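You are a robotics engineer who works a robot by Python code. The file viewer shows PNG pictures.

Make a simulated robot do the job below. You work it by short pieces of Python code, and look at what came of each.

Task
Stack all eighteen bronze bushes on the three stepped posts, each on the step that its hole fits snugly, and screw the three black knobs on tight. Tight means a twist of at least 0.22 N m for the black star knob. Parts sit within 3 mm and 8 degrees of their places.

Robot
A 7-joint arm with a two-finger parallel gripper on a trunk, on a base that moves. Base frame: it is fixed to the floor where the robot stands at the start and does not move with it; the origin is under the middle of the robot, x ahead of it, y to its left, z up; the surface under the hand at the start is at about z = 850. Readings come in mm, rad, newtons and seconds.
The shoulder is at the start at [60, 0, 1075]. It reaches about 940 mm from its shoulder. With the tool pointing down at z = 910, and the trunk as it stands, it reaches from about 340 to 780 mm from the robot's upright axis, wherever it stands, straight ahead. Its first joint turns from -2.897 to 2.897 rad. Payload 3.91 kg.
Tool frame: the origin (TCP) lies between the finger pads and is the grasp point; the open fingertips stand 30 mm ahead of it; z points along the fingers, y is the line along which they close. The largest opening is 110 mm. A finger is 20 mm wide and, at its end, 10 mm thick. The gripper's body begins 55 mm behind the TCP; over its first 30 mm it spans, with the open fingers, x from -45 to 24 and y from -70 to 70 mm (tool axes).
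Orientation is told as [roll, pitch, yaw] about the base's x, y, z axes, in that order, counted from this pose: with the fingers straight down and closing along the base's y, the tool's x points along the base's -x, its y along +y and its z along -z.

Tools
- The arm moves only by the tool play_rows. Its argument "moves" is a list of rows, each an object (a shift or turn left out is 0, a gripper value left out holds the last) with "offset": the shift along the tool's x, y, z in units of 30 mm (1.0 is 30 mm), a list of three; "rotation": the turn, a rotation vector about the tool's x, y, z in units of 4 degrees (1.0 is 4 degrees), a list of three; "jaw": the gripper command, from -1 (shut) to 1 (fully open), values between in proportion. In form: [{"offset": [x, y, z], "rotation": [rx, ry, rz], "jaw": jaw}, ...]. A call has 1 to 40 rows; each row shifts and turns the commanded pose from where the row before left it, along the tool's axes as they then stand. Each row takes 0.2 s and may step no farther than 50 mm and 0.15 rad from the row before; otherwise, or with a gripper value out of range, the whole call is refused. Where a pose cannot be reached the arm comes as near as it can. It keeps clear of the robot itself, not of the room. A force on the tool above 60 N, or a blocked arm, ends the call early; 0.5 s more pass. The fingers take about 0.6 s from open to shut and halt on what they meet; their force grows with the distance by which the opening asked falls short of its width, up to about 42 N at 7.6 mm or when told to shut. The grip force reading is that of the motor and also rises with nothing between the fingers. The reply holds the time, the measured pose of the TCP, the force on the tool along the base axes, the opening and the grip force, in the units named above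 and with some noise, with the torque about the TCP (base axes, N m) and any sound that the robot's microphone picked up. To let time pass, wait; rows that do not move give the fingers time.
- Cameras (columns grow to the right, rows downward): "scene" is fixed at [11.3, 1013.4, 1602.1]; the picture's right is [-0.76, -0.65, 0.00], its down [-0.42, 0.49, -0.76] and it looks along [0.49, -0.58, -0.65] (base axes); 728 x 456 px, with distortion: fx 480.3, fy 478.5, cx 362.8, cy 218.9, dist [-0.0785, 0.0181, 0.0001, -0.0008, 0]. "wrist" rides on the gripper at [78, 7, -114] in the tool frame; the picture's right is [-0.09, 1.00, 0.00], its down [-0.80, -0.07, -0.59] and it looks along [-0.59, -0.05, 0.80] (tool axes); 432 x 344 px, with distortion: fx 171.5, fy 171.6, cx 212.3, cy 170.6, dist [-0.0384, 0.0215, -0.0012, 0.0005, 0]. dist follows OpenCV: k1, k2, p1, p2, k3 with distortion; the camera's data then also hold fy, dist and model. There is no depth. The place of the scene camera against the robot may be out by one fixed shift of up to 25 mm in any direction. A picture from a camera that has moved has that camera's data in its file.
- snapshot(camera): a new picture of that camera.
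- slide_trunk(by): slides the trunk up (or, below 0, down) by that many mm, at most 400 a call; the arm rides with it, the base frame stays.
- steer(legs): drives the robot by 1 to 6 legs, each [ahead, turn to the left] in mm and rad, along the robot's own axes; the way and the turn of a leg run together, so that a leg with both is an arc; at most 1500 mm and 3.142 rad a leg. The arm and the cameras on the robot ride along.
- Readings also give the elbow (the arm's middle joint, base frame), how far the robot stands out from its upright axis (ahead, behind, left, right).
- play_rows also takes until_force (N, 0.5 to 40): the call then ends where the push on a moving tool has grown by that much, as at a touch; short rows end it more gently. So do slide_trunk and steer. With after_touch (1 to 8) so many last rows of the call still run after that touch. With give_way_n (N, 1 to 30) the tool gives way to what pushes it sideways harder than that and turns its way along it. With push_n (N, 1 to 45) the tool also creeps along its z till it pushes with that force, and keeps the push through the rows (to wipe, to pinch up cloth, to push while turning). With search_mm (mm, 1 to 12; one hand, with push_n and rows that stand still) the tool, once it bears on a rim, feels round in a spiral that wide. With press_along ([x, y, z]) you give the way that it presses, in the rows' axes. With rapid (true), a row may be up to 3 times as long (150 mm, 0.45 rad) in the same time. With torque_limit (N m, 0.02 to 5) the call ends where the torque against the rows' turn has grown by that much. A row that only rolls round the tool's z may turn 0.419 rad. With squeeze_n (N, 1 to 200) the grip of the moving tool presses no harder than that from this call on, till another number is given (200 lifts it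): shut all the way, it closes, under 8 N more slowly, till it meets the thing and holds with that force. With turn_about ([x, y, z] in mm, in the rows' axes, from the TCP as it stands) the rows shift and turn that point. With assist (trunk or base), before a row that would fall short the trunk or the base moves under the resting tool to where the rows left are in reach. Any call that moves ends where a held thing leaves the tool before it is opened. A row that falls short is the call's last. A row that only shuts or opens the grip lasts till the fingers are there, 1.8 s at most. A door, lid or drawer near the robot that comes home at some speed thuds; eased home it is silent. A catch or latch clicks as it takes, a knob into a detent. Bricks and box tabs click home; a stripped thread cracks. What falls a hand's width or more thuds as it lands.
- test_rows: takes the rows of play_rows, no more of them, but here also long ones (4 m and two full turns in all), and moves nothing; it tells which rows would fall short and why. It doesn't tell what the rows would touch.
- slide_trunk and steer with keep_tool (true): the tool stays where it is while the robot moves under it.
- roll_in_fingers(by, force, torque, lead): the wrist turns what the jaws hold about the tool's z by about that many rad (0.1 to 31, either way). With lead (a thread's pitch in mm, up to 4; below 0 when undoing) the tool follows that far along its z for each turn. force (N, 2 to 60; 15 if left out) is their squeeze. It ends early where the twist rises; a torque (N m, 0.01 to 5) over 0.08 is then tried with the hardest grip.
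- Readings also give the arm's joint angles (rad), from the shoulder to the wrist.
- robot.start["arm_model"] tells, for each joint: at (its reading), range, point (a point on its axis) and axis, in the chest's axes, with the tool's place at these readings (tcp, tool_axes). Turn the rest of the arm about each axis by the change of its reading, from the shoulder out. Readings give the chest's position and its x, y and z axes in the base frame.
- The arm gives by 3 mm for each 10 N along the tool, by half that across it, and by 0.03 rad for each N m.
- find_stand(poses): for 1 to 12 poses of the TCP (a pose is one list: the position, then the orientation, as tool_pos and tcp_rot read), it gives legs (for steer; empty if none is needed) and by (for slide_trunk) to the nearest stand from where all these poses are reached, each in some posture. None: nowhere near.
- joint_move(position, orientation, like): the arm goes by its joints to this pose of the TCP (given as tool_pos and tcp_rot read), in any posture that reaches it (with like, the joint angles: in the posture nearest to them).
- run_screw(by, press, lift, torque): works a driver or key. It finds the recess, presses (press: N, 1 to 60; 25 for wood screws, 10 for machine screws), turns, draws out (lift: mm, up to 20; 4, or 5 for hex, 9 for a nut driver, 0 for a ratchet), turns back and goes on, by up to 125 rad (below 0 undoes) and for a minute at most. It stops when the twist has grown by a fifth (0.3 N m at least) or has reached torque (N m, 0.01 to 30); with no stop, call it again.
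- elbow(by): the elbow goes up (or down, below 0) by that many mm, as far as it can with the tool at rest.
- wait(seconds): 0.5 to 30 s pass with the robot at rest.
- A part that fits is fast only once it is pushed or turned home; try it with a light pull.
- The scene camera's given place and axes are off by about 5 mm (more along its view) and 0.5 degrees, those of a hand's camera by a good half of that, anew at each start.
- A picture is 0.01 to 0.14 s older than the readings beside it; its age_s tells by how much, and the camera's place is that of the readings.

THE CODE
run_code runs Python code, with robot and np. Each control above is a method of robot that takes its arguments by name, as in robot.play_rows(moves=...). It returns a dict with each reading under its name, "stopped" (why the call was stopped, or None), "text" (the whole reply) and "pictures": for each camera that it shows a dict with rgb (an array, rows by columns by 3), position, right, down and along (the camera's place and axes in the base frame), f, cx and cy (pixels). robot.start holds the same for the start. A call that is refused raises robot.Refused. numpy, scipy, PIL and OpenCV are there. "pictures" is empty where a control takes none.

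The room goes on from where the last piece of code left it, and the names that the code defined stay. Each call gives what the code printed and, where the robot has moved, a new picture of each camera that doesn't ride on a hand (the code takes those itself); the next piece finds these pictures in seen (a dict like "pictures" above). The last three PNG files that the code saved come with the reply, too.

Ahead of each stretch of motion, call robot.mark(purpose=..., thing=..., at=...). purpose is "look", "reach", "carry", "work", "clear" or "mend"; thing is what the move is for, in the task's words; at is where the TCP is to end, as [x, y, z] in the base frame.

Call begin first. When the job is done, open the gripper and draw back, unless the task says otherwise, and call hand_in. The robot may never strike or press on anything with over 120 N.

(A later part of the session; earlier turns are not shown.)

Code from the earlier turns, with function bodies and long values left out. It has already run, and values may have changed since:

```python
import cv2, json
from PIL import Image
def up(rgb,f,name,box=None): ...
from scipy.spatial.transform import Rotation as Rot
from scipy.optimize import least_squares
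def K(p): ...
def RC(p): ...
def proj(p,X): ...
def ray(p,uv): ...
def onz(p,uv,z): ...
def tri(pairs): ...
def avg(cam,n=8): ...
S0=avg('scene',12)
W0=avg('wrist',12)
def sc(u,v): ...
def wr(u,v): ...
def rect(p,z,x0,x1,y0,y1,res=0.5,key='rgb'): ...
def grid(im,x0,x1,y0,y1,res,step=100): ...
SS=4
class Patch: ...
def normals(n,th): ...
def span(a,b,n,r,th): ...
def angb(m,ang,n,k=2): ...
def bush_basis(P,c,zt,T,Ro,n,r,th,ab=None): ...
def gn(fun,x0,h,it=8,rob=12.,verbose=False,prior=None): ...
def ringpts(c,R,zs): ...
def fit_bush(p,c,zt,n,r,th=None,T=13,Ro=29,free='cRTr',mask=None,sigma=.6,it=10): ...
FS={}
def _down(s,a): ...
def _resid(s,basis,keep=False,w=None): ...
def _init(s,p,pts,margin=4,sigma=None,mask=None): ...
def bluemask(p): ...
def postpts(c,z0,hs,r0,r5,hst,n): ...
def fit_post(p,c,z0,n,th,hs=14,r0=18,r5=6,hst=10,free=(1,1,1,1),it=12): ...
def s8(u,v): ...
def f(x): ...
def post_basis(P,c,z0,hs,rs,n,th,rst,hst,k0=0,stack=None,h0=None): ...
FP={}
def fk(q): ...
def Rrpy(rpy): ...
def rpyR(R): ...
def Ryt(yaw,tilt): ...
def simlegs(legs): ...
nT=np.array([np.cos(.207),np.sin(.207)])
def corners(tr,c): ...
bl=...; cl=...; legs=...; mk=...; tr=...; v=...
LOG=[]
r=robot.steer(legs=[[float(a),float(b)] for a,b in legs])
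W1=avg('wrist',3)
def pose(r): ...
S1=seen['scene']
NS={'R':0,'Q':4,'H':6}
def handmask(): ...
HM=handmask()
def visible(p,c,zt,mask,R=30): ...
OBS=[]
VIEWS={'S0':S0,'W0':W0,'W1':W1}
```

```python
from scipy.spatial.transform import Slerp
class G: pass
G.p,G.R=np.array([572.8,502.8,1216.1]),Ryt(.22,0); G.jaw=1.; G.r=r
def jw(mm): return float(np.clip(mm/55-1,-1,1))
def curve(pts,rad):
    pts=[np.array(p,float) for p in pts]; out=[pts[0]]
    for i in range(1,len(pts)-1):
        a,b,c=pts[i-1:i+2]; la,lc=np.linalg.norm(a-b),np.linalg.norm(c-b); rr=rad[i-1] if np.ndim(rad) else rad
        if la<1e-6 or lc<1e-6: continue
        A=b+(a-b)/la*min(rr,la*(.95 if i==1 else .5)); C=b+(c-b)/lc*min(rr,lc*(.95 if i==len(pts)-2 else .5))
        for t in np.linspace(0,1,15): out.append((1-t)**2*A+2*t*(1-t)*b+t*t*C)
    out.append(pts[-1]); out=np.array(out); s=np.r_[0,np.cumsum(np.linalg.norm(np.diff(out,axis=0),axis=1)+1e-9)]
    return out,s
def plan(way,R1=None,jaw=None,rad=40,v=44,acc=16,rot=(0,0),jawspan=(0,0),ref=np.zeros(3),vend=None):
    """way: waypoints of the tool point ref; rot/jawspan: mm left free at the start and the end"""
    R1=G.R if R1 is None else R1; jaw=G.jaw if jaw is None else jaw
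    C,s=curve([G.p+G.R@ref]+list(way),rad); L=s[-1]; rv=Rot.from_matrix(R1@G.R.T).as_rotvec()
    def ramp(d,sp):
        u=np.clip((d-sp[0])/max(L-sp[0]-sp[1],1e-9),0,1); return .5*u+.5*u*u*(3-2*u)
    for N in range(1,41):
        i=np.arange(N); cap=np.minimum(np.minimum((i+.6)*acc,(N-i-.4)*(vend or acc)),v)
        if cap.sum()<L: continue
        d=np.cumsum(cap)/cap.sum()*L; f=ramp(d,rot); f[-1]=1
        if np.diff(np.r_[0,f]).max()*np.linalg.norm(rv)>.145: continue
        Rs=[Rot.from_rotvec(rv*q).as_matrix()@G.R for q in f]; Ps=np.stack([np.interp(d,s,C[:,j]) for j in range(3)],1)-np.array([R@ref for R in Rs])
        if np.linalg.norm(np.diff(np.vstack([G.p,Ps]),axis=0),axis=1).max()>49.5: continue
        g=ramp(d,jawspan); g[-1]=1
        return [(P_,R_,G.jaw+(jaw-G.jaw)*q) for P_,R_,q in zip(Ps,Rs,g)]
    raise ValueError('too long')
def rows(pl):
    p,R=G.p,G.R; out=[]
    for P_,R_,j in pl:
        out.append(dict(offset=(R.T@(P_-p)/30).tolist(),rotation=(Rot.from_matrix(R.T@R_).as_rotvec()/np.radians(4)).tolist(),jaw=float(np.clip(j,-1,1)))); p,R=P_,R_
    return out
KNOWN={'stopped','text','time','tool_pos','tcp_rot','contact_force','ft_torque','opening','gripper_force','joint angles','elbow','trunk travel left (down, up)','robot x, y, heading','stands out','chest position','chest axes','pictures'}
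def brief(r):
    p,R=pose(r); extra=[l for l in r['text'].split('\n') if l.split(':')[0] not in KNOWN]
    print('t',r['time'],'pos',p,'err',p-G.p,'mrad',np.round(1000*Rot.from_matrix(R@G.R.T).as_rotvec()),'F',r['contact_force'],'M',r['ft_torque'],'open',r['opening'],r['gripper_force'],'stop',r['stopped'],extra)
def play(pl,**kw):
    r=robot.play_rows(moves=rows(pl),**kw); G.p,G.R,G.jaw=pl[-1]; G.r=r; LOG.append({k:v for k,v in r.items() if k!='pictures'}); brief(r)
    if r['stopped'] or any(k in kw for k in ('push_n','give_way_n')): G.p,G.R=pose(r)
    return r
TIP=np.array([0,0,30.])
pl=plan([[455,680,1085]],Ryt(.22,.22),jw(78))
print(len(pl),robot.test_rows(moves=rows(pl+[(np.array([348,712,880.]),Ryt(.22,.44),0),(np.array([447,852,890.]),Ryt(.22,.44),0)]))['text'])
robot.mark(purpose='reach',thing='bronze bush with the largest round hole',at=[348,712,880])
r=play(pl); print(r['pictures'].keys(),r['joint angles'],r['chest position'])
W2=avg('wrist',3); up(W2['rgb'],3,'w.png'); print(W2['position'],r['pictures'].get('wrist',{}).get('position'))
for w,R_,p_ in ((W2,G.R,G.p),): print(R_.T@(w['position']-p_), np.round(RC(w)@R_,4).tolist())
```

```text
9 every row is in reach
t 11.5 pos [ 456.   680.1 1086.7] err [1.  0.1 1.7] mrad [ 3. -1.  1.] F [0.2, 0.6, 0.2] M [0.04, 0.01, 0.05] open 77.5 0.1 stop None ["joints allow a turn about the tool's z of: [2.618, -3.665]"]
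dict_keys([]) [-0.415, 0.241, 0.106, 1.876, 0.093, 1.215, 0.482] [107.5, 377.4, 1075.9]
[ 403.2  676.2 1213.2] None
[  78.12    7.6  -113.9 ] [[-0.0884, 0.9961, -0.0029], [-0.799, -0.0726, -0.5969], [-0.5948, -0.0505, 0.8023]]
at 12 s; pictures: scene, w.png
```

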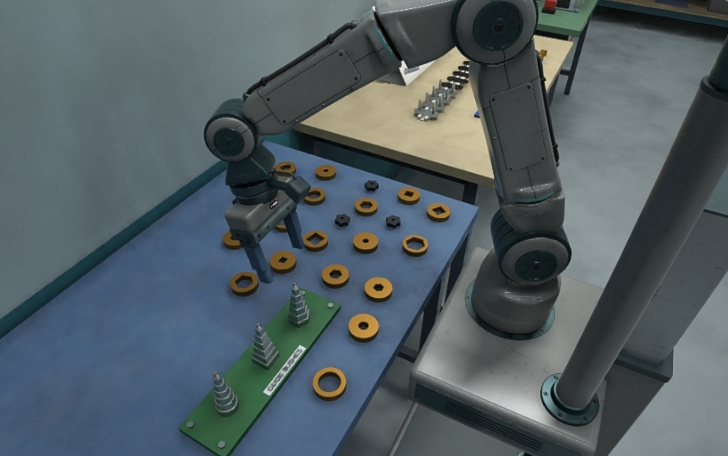

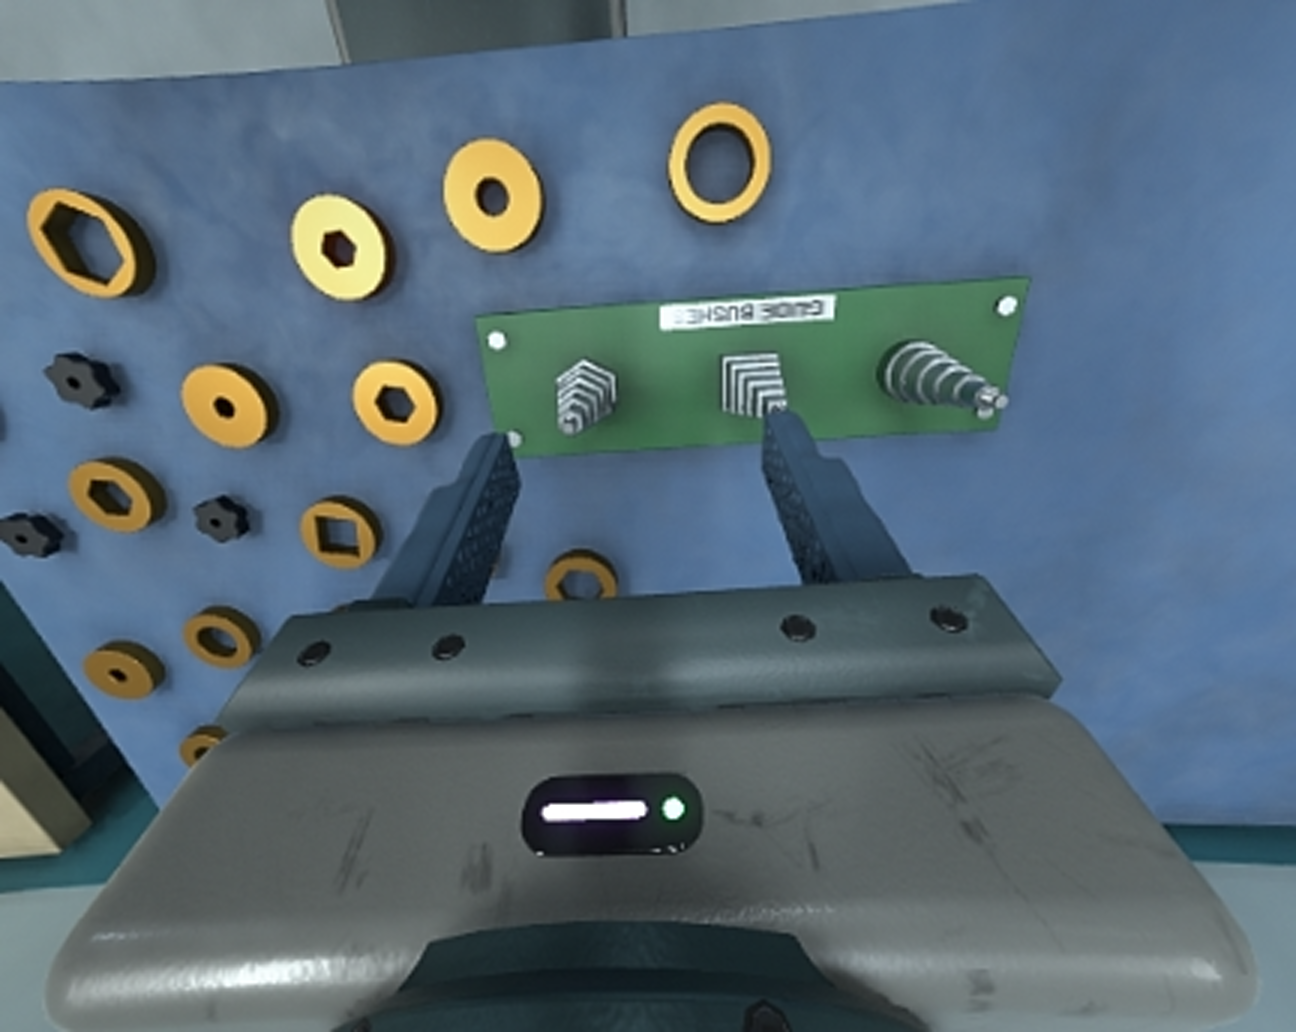

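```python
CT=np.array([77.9,7.6,-113.6]); RCT=RC(dict(right=[-.0866,.9962,-.001],down=[-.8013,-.0703,-.594],along=[-.5919,-.0506,.8044]))
def camtool(dt=np.zeros(3),dr=np.zeros(3)):
    M=Rot.from_rotvec(dr).as_matrix()@RCT; q={k:W0[k] for k in ('f','fy','cx','cy','dist')}; q.update(position=CT+dt,right=M[0],down=M[1],along=M[2]); return q
def handmask(o,dil=2,c=None):
    m=np.zeros((344,432),np.uint8); c=c or camtool()
    poly=np.array([(20,1032),(35,970),(200,745),(283,610),(982,568),(1068,680),(1075,705),(1265,940),(1265,1032)])/3
    cv2.fillPoly(m,[np.round(poly).astype(np.int32)],1)
    for s in (1,-1):
        for w,t,z0,z1 in ((10,10,0,30),(11,19,-60,3)):
            uv=proj(c,[[x,s*(o/2+y),z] for x in (-w,w) for y in (0,t) for z in (z0,z1)])
            cv2.fillConvexPoly(m,cv2.convexHull(np.round(uv).astype(np.int32)),1)
    if dil: m=cv2.dilate(m,cv2.getStructuringElement(cv2.MORPH_ELLIPSE,(2*dil+1,2*dil+1)))
    return m==0
def adj(p,dt,dr,tool=True,dw=np.zeros(6)):
    q=dict(p); M=RC(p); Rt=M.T@RCT
    q['position']=p['position']+(Rt@dt if tool else dt)+dw[:3]; M=Rot.from_rotvec(dr+dw[3:]).as_matrix()@M; q['right'],q['down'],q['along']=M; return q
POS={k:FS[k][:2]+[-5,-6] for k in FS}; ZT=860.; CAL=np.zeros(6); SCAL=np.zeros(6); DW={}
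def cam(p,vn=None): return adj(p,CAL[:3],CAL[3:],True,DW.get(vn,np.zeros(6))) if p['f']<300 else adj(p,SCAL[:3],SCAL[3:],False)
GONE=set()
def addview(vn,p,o,skip=(),thr=.97):
    VIEWS[vn]=p; q=cam(p); m=handmask(o,3,camtool(CAL[:3],CAL[3:])); OBS[:]=[b for b in OBS if b['v']!=vn]
    for k in FS:
        if k in GONE or k in skip or visible(q,POS[k],ZT,m)<thr: continue
        X,e,P=fit_bush(q,POS[k],ZT,NS[k[0]],FS[k][4]+.5,FS[k][5],free='c',mask=m)
        X,e,P=fit_bush(q,X[:2],ZT,NS[k[0]],X[4],X[5],free='cRr',mask=m)
        print(vn,k,X[:2]-POS[k],X[[2,4]],round(np.degrees(X[5]),1),round(e,1)); OBS.append(dict(v=vn,k=k,uv=proj(q,[*X[:2],ZT])[0],X=X,z=ZT,dist=np.linalg.norm(q['position']-[*X[:2],ZT])))
EXTRA=[]
def bundle():
    global ZT,CAL,SCAL,DW
    ks=list(POS); vs=[v for v in VIEWS if v!='S0']
    def unpack(x): return x[0],x[1:7],x[7:13],dict(zip(ks,x[13:13+2*len(ks)].reshape(-1,2))),dict(zip(vs,x[13+2*len(ks):].reshape(-1,6)))
    by={v:[b for b in OBS if b['v']==v] for v in VIEWS}
    def f(x):
        z,c,s,ps,dw=unpack(x); out=[c/[3,3,3,.005,.005,.005],s/[15,15,15,.01,.01,.01]]+[dw[v]/([2,2,.5,.002,.002,.004] if v=='W0' else [.5,.5,.5,.002,.002,.002]) for v in vs]
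        for fn in EXTRA: out.append(np.atleast_1d(fn(z,c,s)))
        for v,bs in by.items():
            if not bs: continue
            q=adj(VIEWS[v],s[:3],s[3:],False) if v=='S0' else adj(VIEWS[v],c[:3],c[3:],True,dw[v])
            out.append((proj(q,[[*ps[b['k']],z] for b in bs])-[b['uv'] for b in bs]).ravel()/.1)
        return np.concatenate(out)
    x0=np.r_[ZT,CAL,SCAL,np.ravel([POS[k] for k in ks]),np.ravel([DW.get(v,np.zeros(6)) for v in vs])]
    res=least_squares(f,x0,x_scale='jac',loss='soft_l1',f_scale=2); sd=np.sqrt(np.diag(np.linalg.inv(res.jac.T@res.jac)))
    ZT,CAL,SCAL,ps,DW=unpack(res.x); POS.update(ps); sc_=np.array([1,1,1,1e3,1e3,1e3])
    print('rms',np.sqrt((res.fun**2).mean()),'ZT',ZT,sd[0],'\nCAL',CAL*sc_,sd[1:7]*sc_,'\nSCAL',SCAL*sc_)
    for v in vs: print(v,DW[v]*sc_)
addview('W2',W2,77.5); bundle()
im=W2['rgb'].copy(); m=handmask(77.5,0,camtool(CAL[:3],CAL[3:])); im[~m]=(im[~m]*.8+[50,0,0]).astype(np.uint8)
up(np.vstack([im[120:210,110:320],W2['rgb'][120:210,110:320]]),7,'w.png')
```

```text
W2 R1 [-2.95  0.23] [29.08 20.17] 0.0 7.4
W2 R5 [-2.26 -1.99] [29.03  9.97] 0.0 5.3
W2 R6 [ 0.23 -5.46] [29.03  7.24] 0.0 5.6
W2 H1 [-0.7  -6.42] [28.99 19.81] 46.9 11.1
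W2 H3 [ 1.83 -7.54] [28.94 14.33] 3.8 5.9
W2 H4 [-0.04 -3.6 ] [29.06 12.34] 60.2 6.2
W2 H5 [-1.57 -3.79] [29.03  9.9 ] 15.7 6.3
W2 H6 [ 4.06 -8.23] [29.09  6.24] -4.8 5.3
rms 0.30368265561354585 ZT 864.6707662133256 3.1915360903761933 
CAL [-1.7   0.32 -0.56  0.74  3.34  1.63] [2.62 2.89 2.68 1.74 1.93 2.6 ] 
SCAL [-5.84 -1.45  1.37 -6.82 -2.62  1.94]
W0 [ 0.59  0.78  0.16 -0.1   0.53 -2.92]
W1 [-0.08 -0.05  0.07 -0.08  0.33  0.19]
W2 [ 0.05  0.01 -0.24  0.3  -0.35  0.77]
at 12 s; pictures: w.png
```

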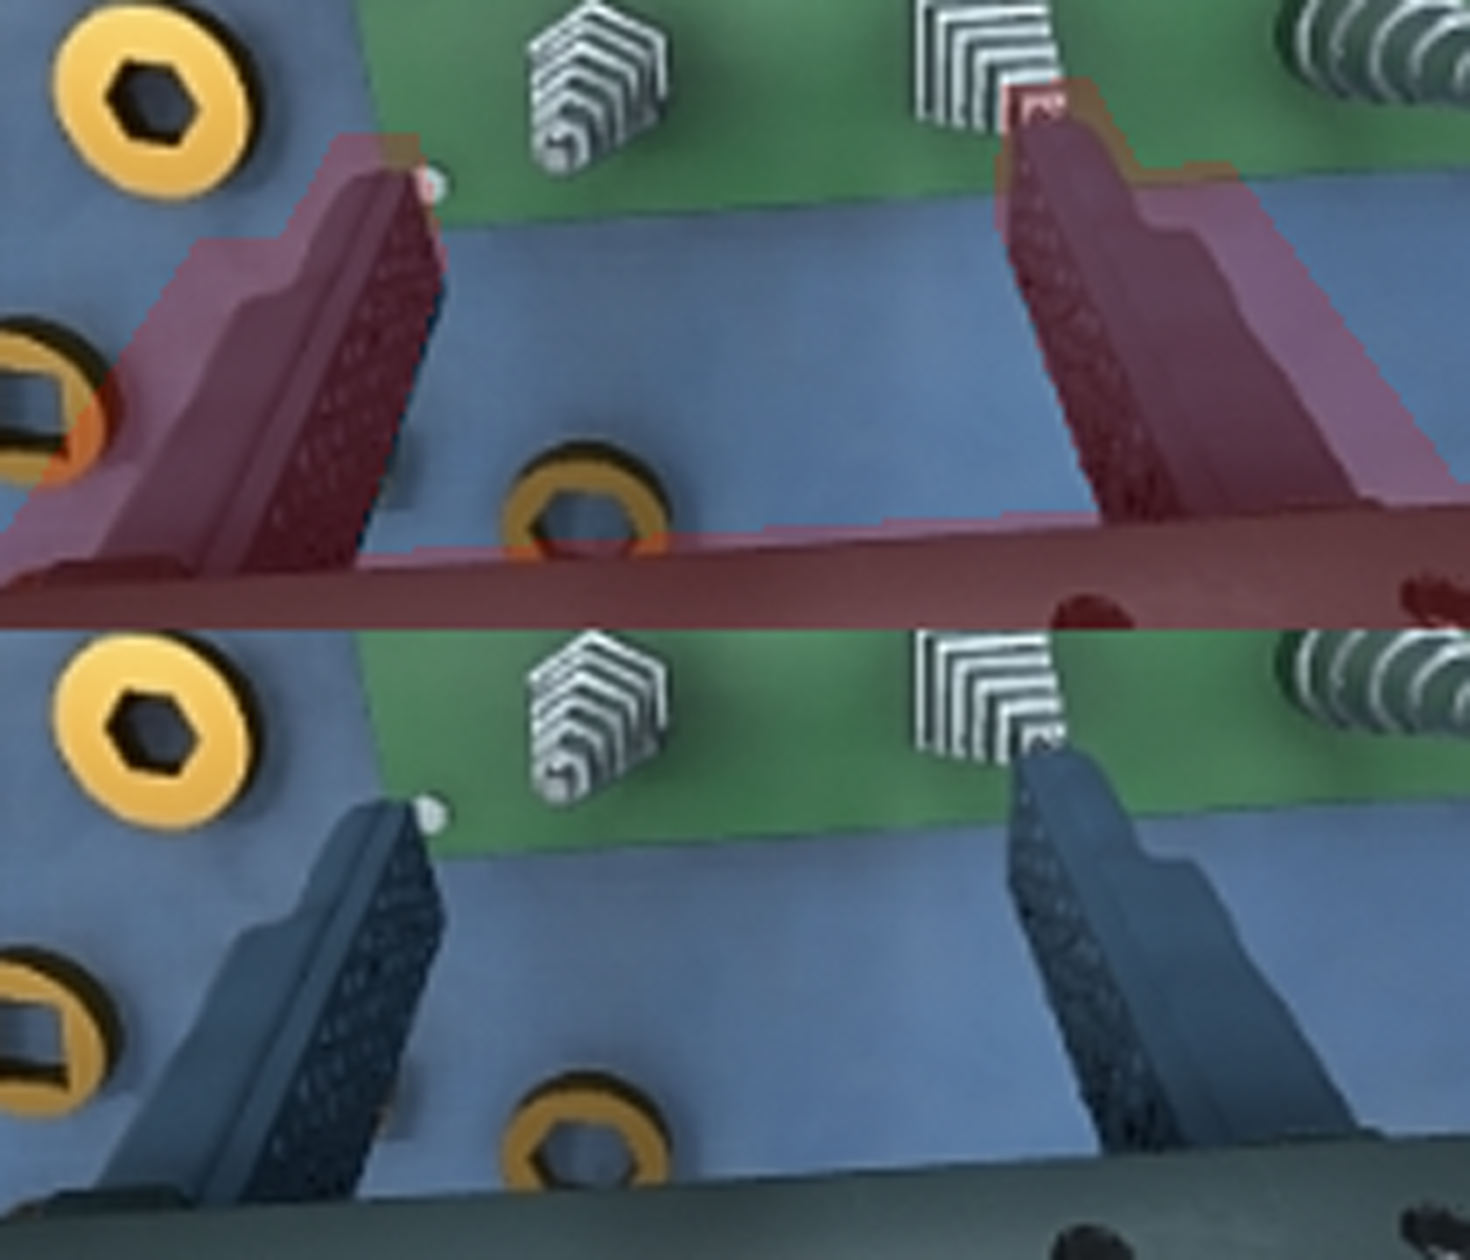

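```python
def w7(u,v): return [(u+.5)/7-.5+110,(v+.5)/7-.5+120]
tips=np.array([w7(413,172),w7(447,290),w7(1017,123),w7(1006,243)]); edg=np.array([w7(240,572),w7(356,567),w7(1185,515),w7(1103,520)])
def fres(c,w):
    q=camtool(c[:3],c[3:]); P=np.array([[w,-38.75,29.7],[-w,-38.75,29.7],[w,38.75,29.7],[-w,38.75,29.7]]); a=proj(q,P); b=proj(q,P-[0,0,70]); d=b-a; d/=np.linalg.norm(d,axis=1)[:,None]; e=edg-a
    return np.r_[(a-tips).ravel(),d[:,0]*e[:,1]-d[:,1]*e[:,0]]
res=least_squares(lambda x:fres(np.r_[x[:3],CAL[3:]],x[3]),[0,0,0,10]); print(res.x,res.fun)
up(np.clip(W2['img'][130:205,135:290]*2,0,255).astype(np.uint8),10,'w.png')
```

```text
[1.03 0.01 3.06 9.19] [ 0.35 -0.17 -0.09 -0.25 -0.48  0.12 -0.    0.63  0.09 -0.37  0.22  0.17]
at 12 s; pictures: w.png
```

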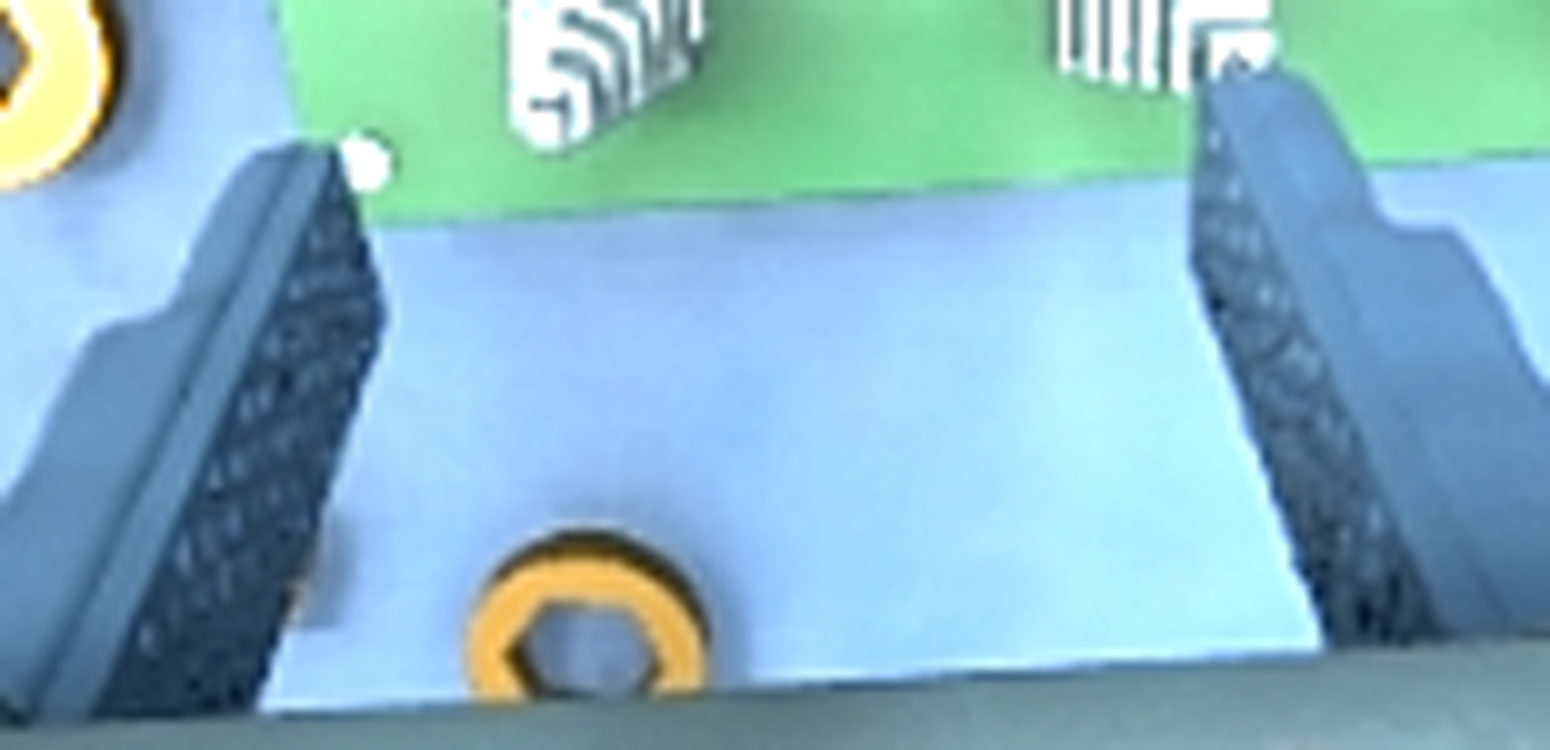

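```python
EXTRA[:]=[lambda z,c,s: fres(c,9.2)/.7]
bundle()
for k in ('R1','R5','H5','Q2','H2'):
    for q in (cam(S0),cam(W2,'W2')):
        if q['f']<300 and k in ('H2','R1','Q2'): continue
        X,e,P=fit_bush(q,POS[k],ZT,NS[k[0]],FS[k][4],FS[k][5]); print(k,X,e)
def fit_posts(views,c,z0,n,th,hs,r0,r5,hst,free=(1,1,1,1,1),it=12,k0=0,stack=None,rst=3.5):
    Ps=[];bms=[]
    for p,m in views:
        pts=postpts(c,z0,hs,r0,r5,hst,n) if stack is None else np.vstack([ringpts(c,26,[stack[1]]),ringpts(c,7,[z0+6*hs+hst])])
        P=Patch(p,pts,3,mask=m); Ps.append(P)
        bm=cv2.dilate(bluemask(p).astype(np.uint8),np.ones((3,3),np.uint8))[P.v0:P.v1,P.u0:P.u1]; bms.append(cv2.resize(bm,None,fx=SS,fy=SS,interpolation=cv2.INTER_NEAREST).ravel())
    def fun(x,keep,w):
        o=[]
        for i,P in enumerate(Ps):
            B=post_basis(P,x[:2],x[7],x[2],np.linspace(x[3],x[4],6),n,x[6],rst,x[5],k0,stack)
            if stack is None: B.append(B[-4]*bms[i])
            o.append(P.resid(B,keep,None if w is None else w[i]))
        return o
    s=min(np.linalg.norm(p['position']-[*c,z0+40])/p['f'] for p,m in views)*.25
    x,e=gn(fun,[*c,hs,r0,r5,hst,th,z0],[s,s,s/3*free[0],s*free[1],s*free[2],s*2*free[3],s/10 if n else 0,s*free[4]],it,rob=25)
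    return x,e,Ps
def tile(ims,name,cols=1):
    h=max(i.shape[0] for i in ims); w=max(i.shape[1] for i in ims); R=(len(ims)+cols-1)//cols; o=np.zeros((R*h,cols*w,3),np.uint8)
    for j,i in enumerate(ims): o[j//cols*h:j//cols*h+i.shape[0],j%cols*w:j%cols*w+i.shape[1]]=i
    Image.fromarray(o).save(name)
ims=[];PP={}
m2=handmask(77.5,0,camtool(CAL[:3],CAL[3:]))
for k,z in (('R',855),('Q',855),('H',857)):
    x=FP[k]; c=onz(cam(S0),proj(S0,[*x[:2],z+40]),857+40)[0,:2]
    V=[(cam(S0),None),(cam(W1,'W1'),None),(cam(W2,'W2'),m2)]
    res=[]
    for z0 in (855,857,859):
        c=onz(cam(S0),proj(S0,[*x[:2],z+40]),z0+40)[0,:2]
        res.append(fit_posts(V,c,z0,NS[k],x[6],15.5,x[3],x[4],9.4))
    x,e,Ps=min(res,key=lambda q:q[1]); PP[k]=x; print(k,x,np.degrees(x[6]),[round(q[1],1) for q in res]); ims+=[P.show(4) for P in Ps]
tile(ims,'s.png',3)
```

```text
rms 0.3533729487530064 ZT 861.8996849531466 1.7077443025325962 
CAL [ 1.06 -0.04  2.76  0.49  2.97  1.59] [0.43 0.33 0.86 1.72 1.79 2.32] 
SCAL [-8.64 -2.84 -2.01 -6.78 -2.39  2.17]
W0 [ 0.57  0.7   0.18  0.02  0.54 -2.74]
W1 [-0.25  0.    0.25 -0.4   0.26  0.3 ]
W2 [ 0.22 -0.04 -0.46  0.71 -0.6   0.87]
R1 [334.36 706.58  28.63  14.5   19.73   0.  ] 4.9589677092708415
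R5 [367.72 577.11  28.77  14.29   9.46   0.  ] 3.312010399142054
R5 [367.65 577.07  28.63  18.02   9.91   0.  ] 5.072739645568744
H5 [407.55 482.97  28.77  13.57   9.42   0.29] 3.4931531629637607
H5 [407.42 482.87  28.69  15.94   9.81   0.28] 5.67417350787716
Q2 [610.55 461.21  28.87  13.53  15.13  -0.  ] 3.742680923999379
H2 [629.44 653.27  28.61  13.35  16.75   0.02] 3.189768392544715
R [429.46 850.26  15.45  18.3    7.01   7.6    0.   861.2 ] 0.0 [21.0, 15.5, 14.9]
Q [450.86 747.72  15.18  17.15   4.59  10.46   0.21 861.43] 11.897824784959655 [24.6, 11.9, 11.7]
H [471.97 645.17  15.48  18.08   6.14   9.5    0.71 859.49] 40.73992610756738 [20.4, 16.9, 13.6]
at 12 s; pictures: none, as the robot has not moved
```

View /workdir/runs/start0/s.png

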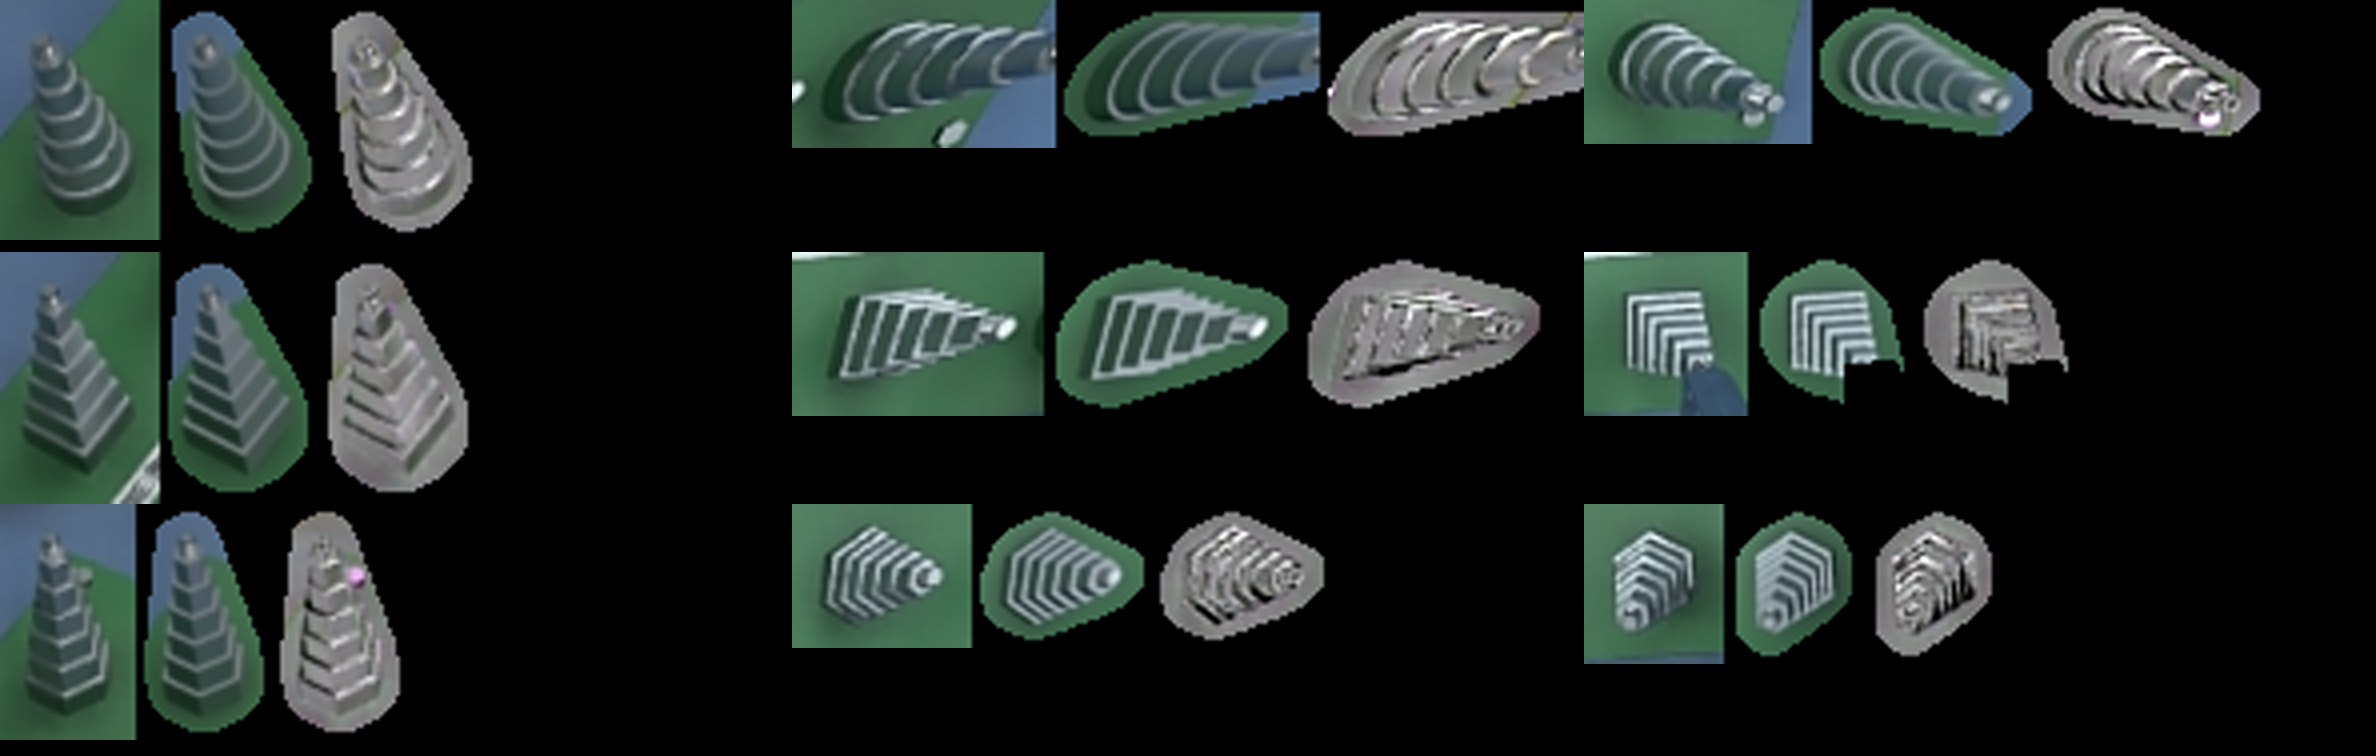

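```python
TH=13.; RO=28.7
def grasp_pose(c,yaw,tilt,gap=1.5):
    R=Ryt(yaw,tilt); x0=-7*np.sin(tilt); h=gap+(10-abs(x0))*abs(np.sin(tilt))
    return np.array([c[0],c[1],ZT-TH+h])-R@[x0,0,30],R
gp,gR=grasp_pose(POS['R1'],.22,.44); print(gp)
def look(n=3,name='w.png',box=(110,60,320,210),f=5):
    w=avg('wrist',n); up(w['rgb'],f,name,box); w['cmd']=(G.p.copy(),G.R.copy()); w['read']=pose(G.r)
    R=RC(w).T@RCT; p=w['position']-R@CT; w['tool']=(p,R)
    print('cam-derived tool - cmd',p-G.p,np.round(1000*Rot.from_matrix(R@G.R.T).as_rotvec(),1)); return w
robot.mark(purpose='reach',thing='bronze bush with the largest round hole',at=gp.tolist())
r=play(plan([gp+[0,0,130],gp+[0,0,35]],gR,jw(76),rad=90,rot=(0,10)))
W3=look(box=None,f=3); addview('W3',W3,r['opening'],thr=.85); bundle()
```

```text
[344.22 708.83 881.8 ]
t 13.6 pos [343.6 710.4 915.7] err [-0.62  1.57 -1.1 ] mrad [ 4. -0.  4.] F [0.0, -0.1, 0.2] M [0.0, 0.03, 0.03] open 77.5 0.0 stop None ["joints allow a turn about the tool's z of: [3.316, -4.887]"]
cam-derived tool - cmd [-0.01  1.26 -0.05] [ 1.6 -0.6  2.5]
W3 R1 [ 0.13 -0.72] [28.68 20.13] 0.0 13.1
W3 R5 [ 0.37 -1.57] [28.76  9.95] 0.0 6.2
W3 H5 [ 0.58 -1.99] [28.81  9.86] 15.8 6.0
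rms 0.35487693763148426 ZT 863.1736508311518 1.331633697351499 
CAL [ 1.03 -0.06  2.65  0.13  2.8   1.87] [0.42 0.3  0.84 1.65 1.59 2.09] 
SCAL [-7.71 -4.13 -2.41 -6.7  -2.3   2.5 ]
W0 [ 0.8   1.67  0.18  0.17  0.25 -2.77]
W1 [-0.31  0.05  0.36 -0.51  0.17  0.28]
W2 [ 0.22 -0.24 -0.3   0.58  0.01  1.17]
W3 [ 0.04  0.1  -0.24  0.18 -0.27 -0.18]
at 14 s; pictures: scene, w.png
```

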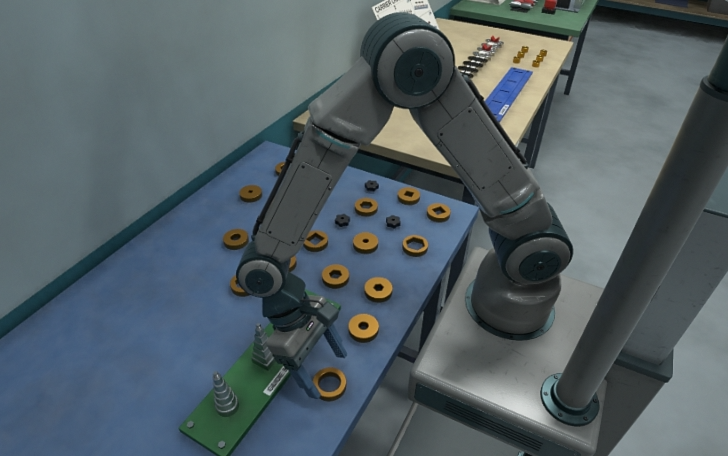

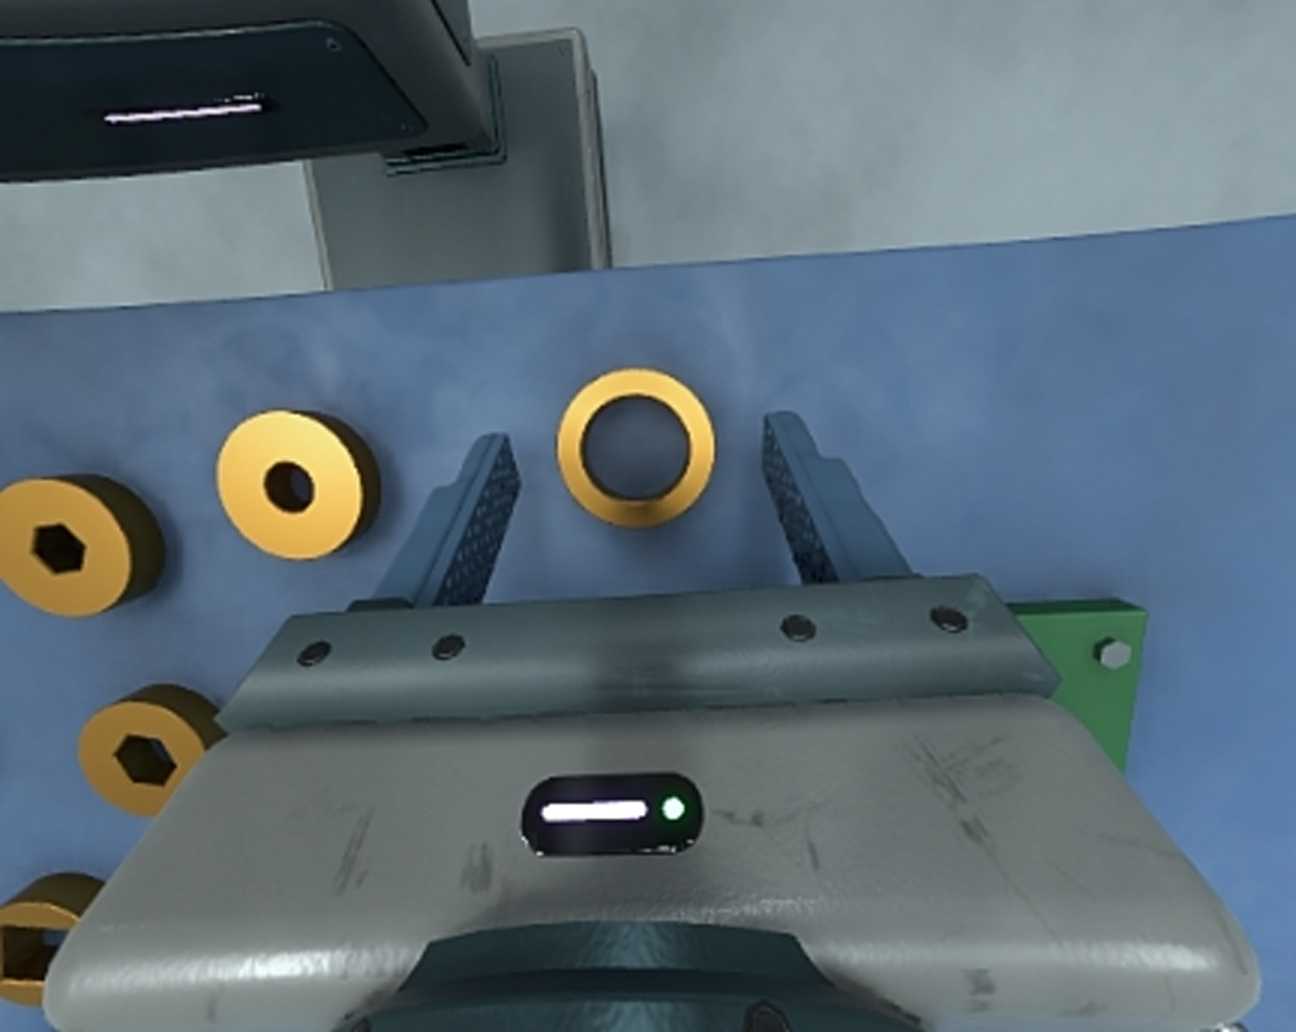

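```python
q=cam(W3,'W3')
for k in ('H5','R5'):
    X,e,P=fit_bush(q,POS[k],ZT,NS[k[0]],FS[k][4],FS[k][5]); print(k,X,e)
TH=13.5
gp,gR=grasp_pose(POS['R1'],.22,.44); err=W3['tool'][0]-G.p; print(gp)
robot.mark(purpose='reach',thing='bronze bush with the largest round hole',at=gp.tolist())
r=play(plan([gp-err*.7],v=10,acc=6),until_force=4)
if not r['stopped']:
    r=play([(G.p,G.R,-1)])
W4=look(box=(150,110,280,200),f=10)
```

```text
H5 [407.41 483.05  28.51  14.92   9.68   0.3 ] 5.226466049020408
R5 [367.76 576.8   28.52  15.23   9.87   0.  ] 5.593588444194726
[344.31 708.3  882.58]
t 15.5 pos [343.3 706.7 883.6] err [-1.02 -0.72  0.99] mrad [ 4. -0.  4.] F [-1.2, 0.5, 0.1] M [-0.02, -0.02, 0.03] open 77.5 0.0 stop None ["joints allow a turn about the tool's z of: [3.316, -4.712]"]
t 16.4 pos [343.4 706.8 884. ] err [-0.92 -0.62  1.39] mrad [5. 0. 4.] F [0.2, -1.6, 0.0] M [0.05, 0.01, 0.01] open 57.5 42.4 stop None ['mean force: [0.18, -0.56, 0.16]', "joints allow a turn about the tool's z of: [3.316, -4.712]"]
cam-derived tool - cmd [-0.52 -0.02  0.32] [3.2 0.2 2.3]
at 16 s; pictures: scene, w.png
```

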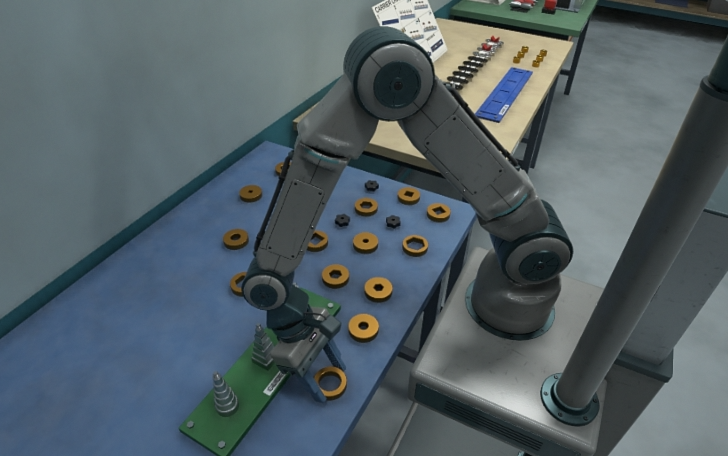

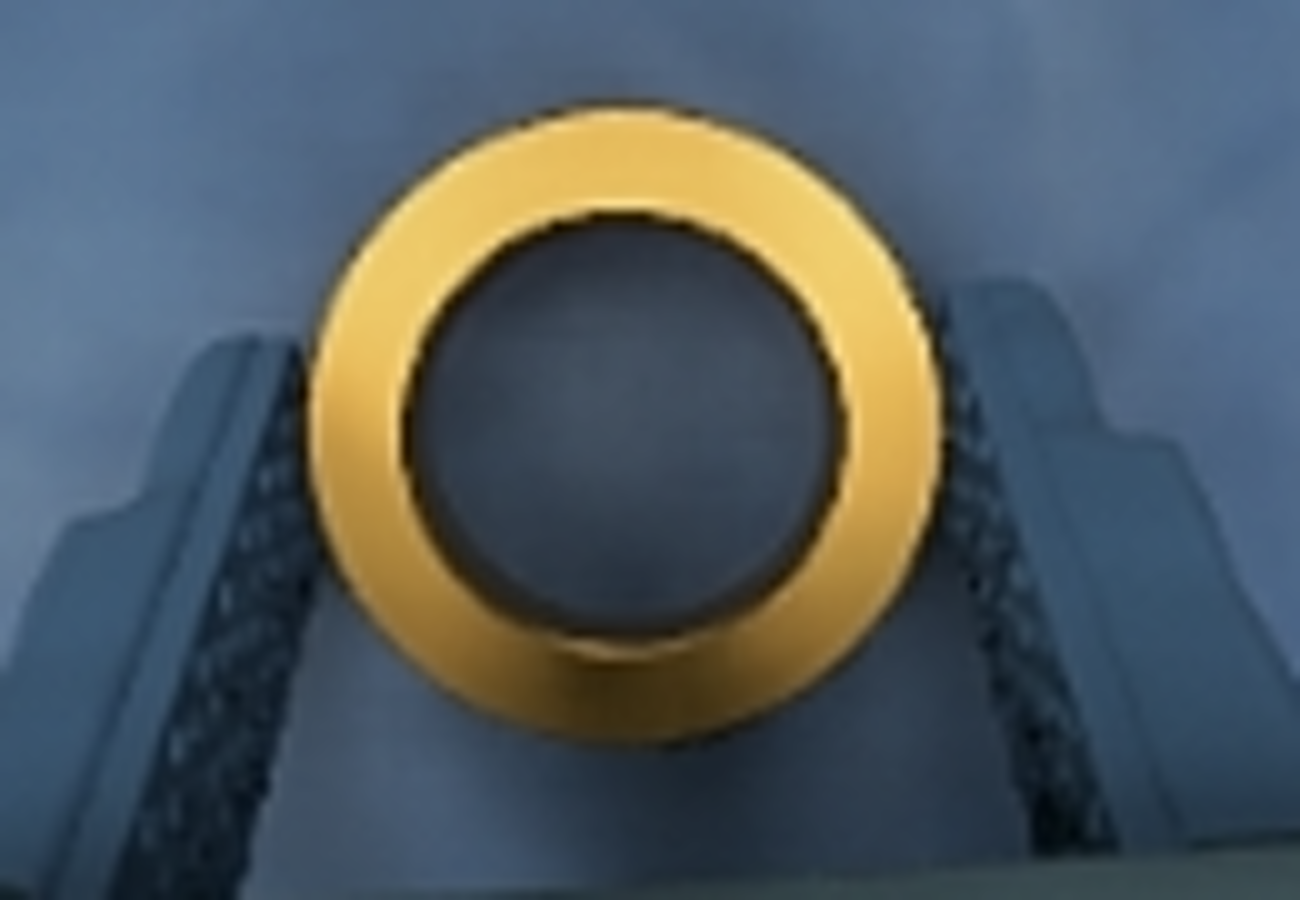

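```python
def bush_basis(P,c,zt,T,Ro,n,r,th,ab=None,parts=False):
    a,b=(P.at(zt,c),P.at(zt-T,c)) if ab is None else ab
    ti,to,ai,_=span(a,b,0,Ro,0); hi,ho,_,ao=span(a,b,n,r,th)
    ino=(ti<=0)&(to>=0); inh=(hi<=0)&(ho>=0)
    top=(ino&~inh)*1.; wall=((ti>0)&(ti<1))*1.; iw=(inh&(ho<1))*1.; thr=(inh&(ho>=1))*1.; bg=1-top-wall-iw-thr
    rb=np.hypot(*b.T); od=5 if P.w>55 else 2; u,v=a.T/Ro
    B=[top*u**i*v**j for i in range(od+1) for j in range(od+1-i)]+angb(wall,ai,0,1)+angb(iw,ao,n,1)
    if parts: return B,thr,bg
    return B+[thr,bg*np.exp(-np.maximum(rb-Ro,0)/8)]+angb(bg,np.arctan2(v,u),0,3 if P.w>55 else 1)
def inhand(w,k,o=57.5,guess=None,show=None):
    """bush top centre and hole angle, in the tool frame; the bush is taken as level"""
    q=cam(w); tp,tR=w['tool']; m=handmask(o+3,0,camtool(CAL[:3],CAL[3:])); g=tp+tR@guess[0]; n=NS[k[0]]
    v=tR@guess[1]; th=np.arctan2(v[1],v[0])
    X,e,P=fit_bush(q,g[:2],g[2],n,FS[k][4]+.4,th,T=14,Ro=28.6,free='c',mask=m,it=5)
    X,e,P=fit_bush(q,X[:2],g[2],n,X[4],X[5],T=14,Ro=28.6,free='cRr',mask=m,it=6)
    b=tR.T@(np.r_[X[:2],g[2]]-tp); print(k,'in hand',b,'moved',X[:2]-g[:2],'Ro,r',X[[2,4]],'angle',round(np.degrees(X[5]),2),'turned',round(np.degrees(X[5]-th),2),'e',round(e,1))
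    if show: Image.fromarray(P.show(6)).save(show)
    return b,tR.T@[np.cos(X[5]),np.sin(X[5]),0]
def guess0(w,k): tp,tR=w['tool']; return tR.T@(np.r_[POS[k],ZT]-tp), tR.T@[np.cos(FS[k][5]),np.sin(FS[k][5]),0]
hb=inhand(W4,'R1',guess=guess0(W4,'R1'))
GONE.add('R1'); TH=14.
POST={'R':np.array([429.5,849.8]),'Q':np.array([450.8,747.3]),'H':np.array([472.0,644.8])}; PTH={'R':0,'Q':np.radians(11.7),'H':np.radians(41.7)}; Z0=862.
b0=G.p+G.R@hb[0]; tgt=np.r_[POST['R'],992]
robot.mark(purpose='carry',thing='bronze bush with the largest round hole',at=(np.r_[POST['R'],Z0+TH]-G.R@hb[0]).tolist())
r=play(plan([np.r_[b0[:2],1005],tgt+[0,0,13],tgt],ref=hb[0],rad=[70,30]))
W5=look(box=(110,60,320,210),f=6); hb=inhand(W5,'R1',guess=hb,show='f.png')
```

```text
R1 in hand [ 0.36 -0.1  22.  ] moved [-0.11 -0.87] Ro,r [28.33 19.9 ] angle -0.0 turned 0.0 e 8.1
t 18.8 pos [ 436.6  851.1 1013.5] err [-2.34 -0.92  1.75] mrad [ 4. -0.  4.] F [0.4, -0.5, -2.6] M [-0.05, -0.01, 0.03] open 57.5 42.2 stop None ["joints allow a turn about the tool's z of: [2.618, -4.538]"]
cam-derived tool - cmd [-2.23 -0.36  2.  ] [ 2.9 -0.6  2.3]
R1 in hand [ 0.36 -0.12 22.  ] moved [ 0.   -0.02] Ro,r [28.26 19.89] angle -0.0 turned 0.0 e 27.7
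at 19 s; pictures: scene, w.png, f.png
```

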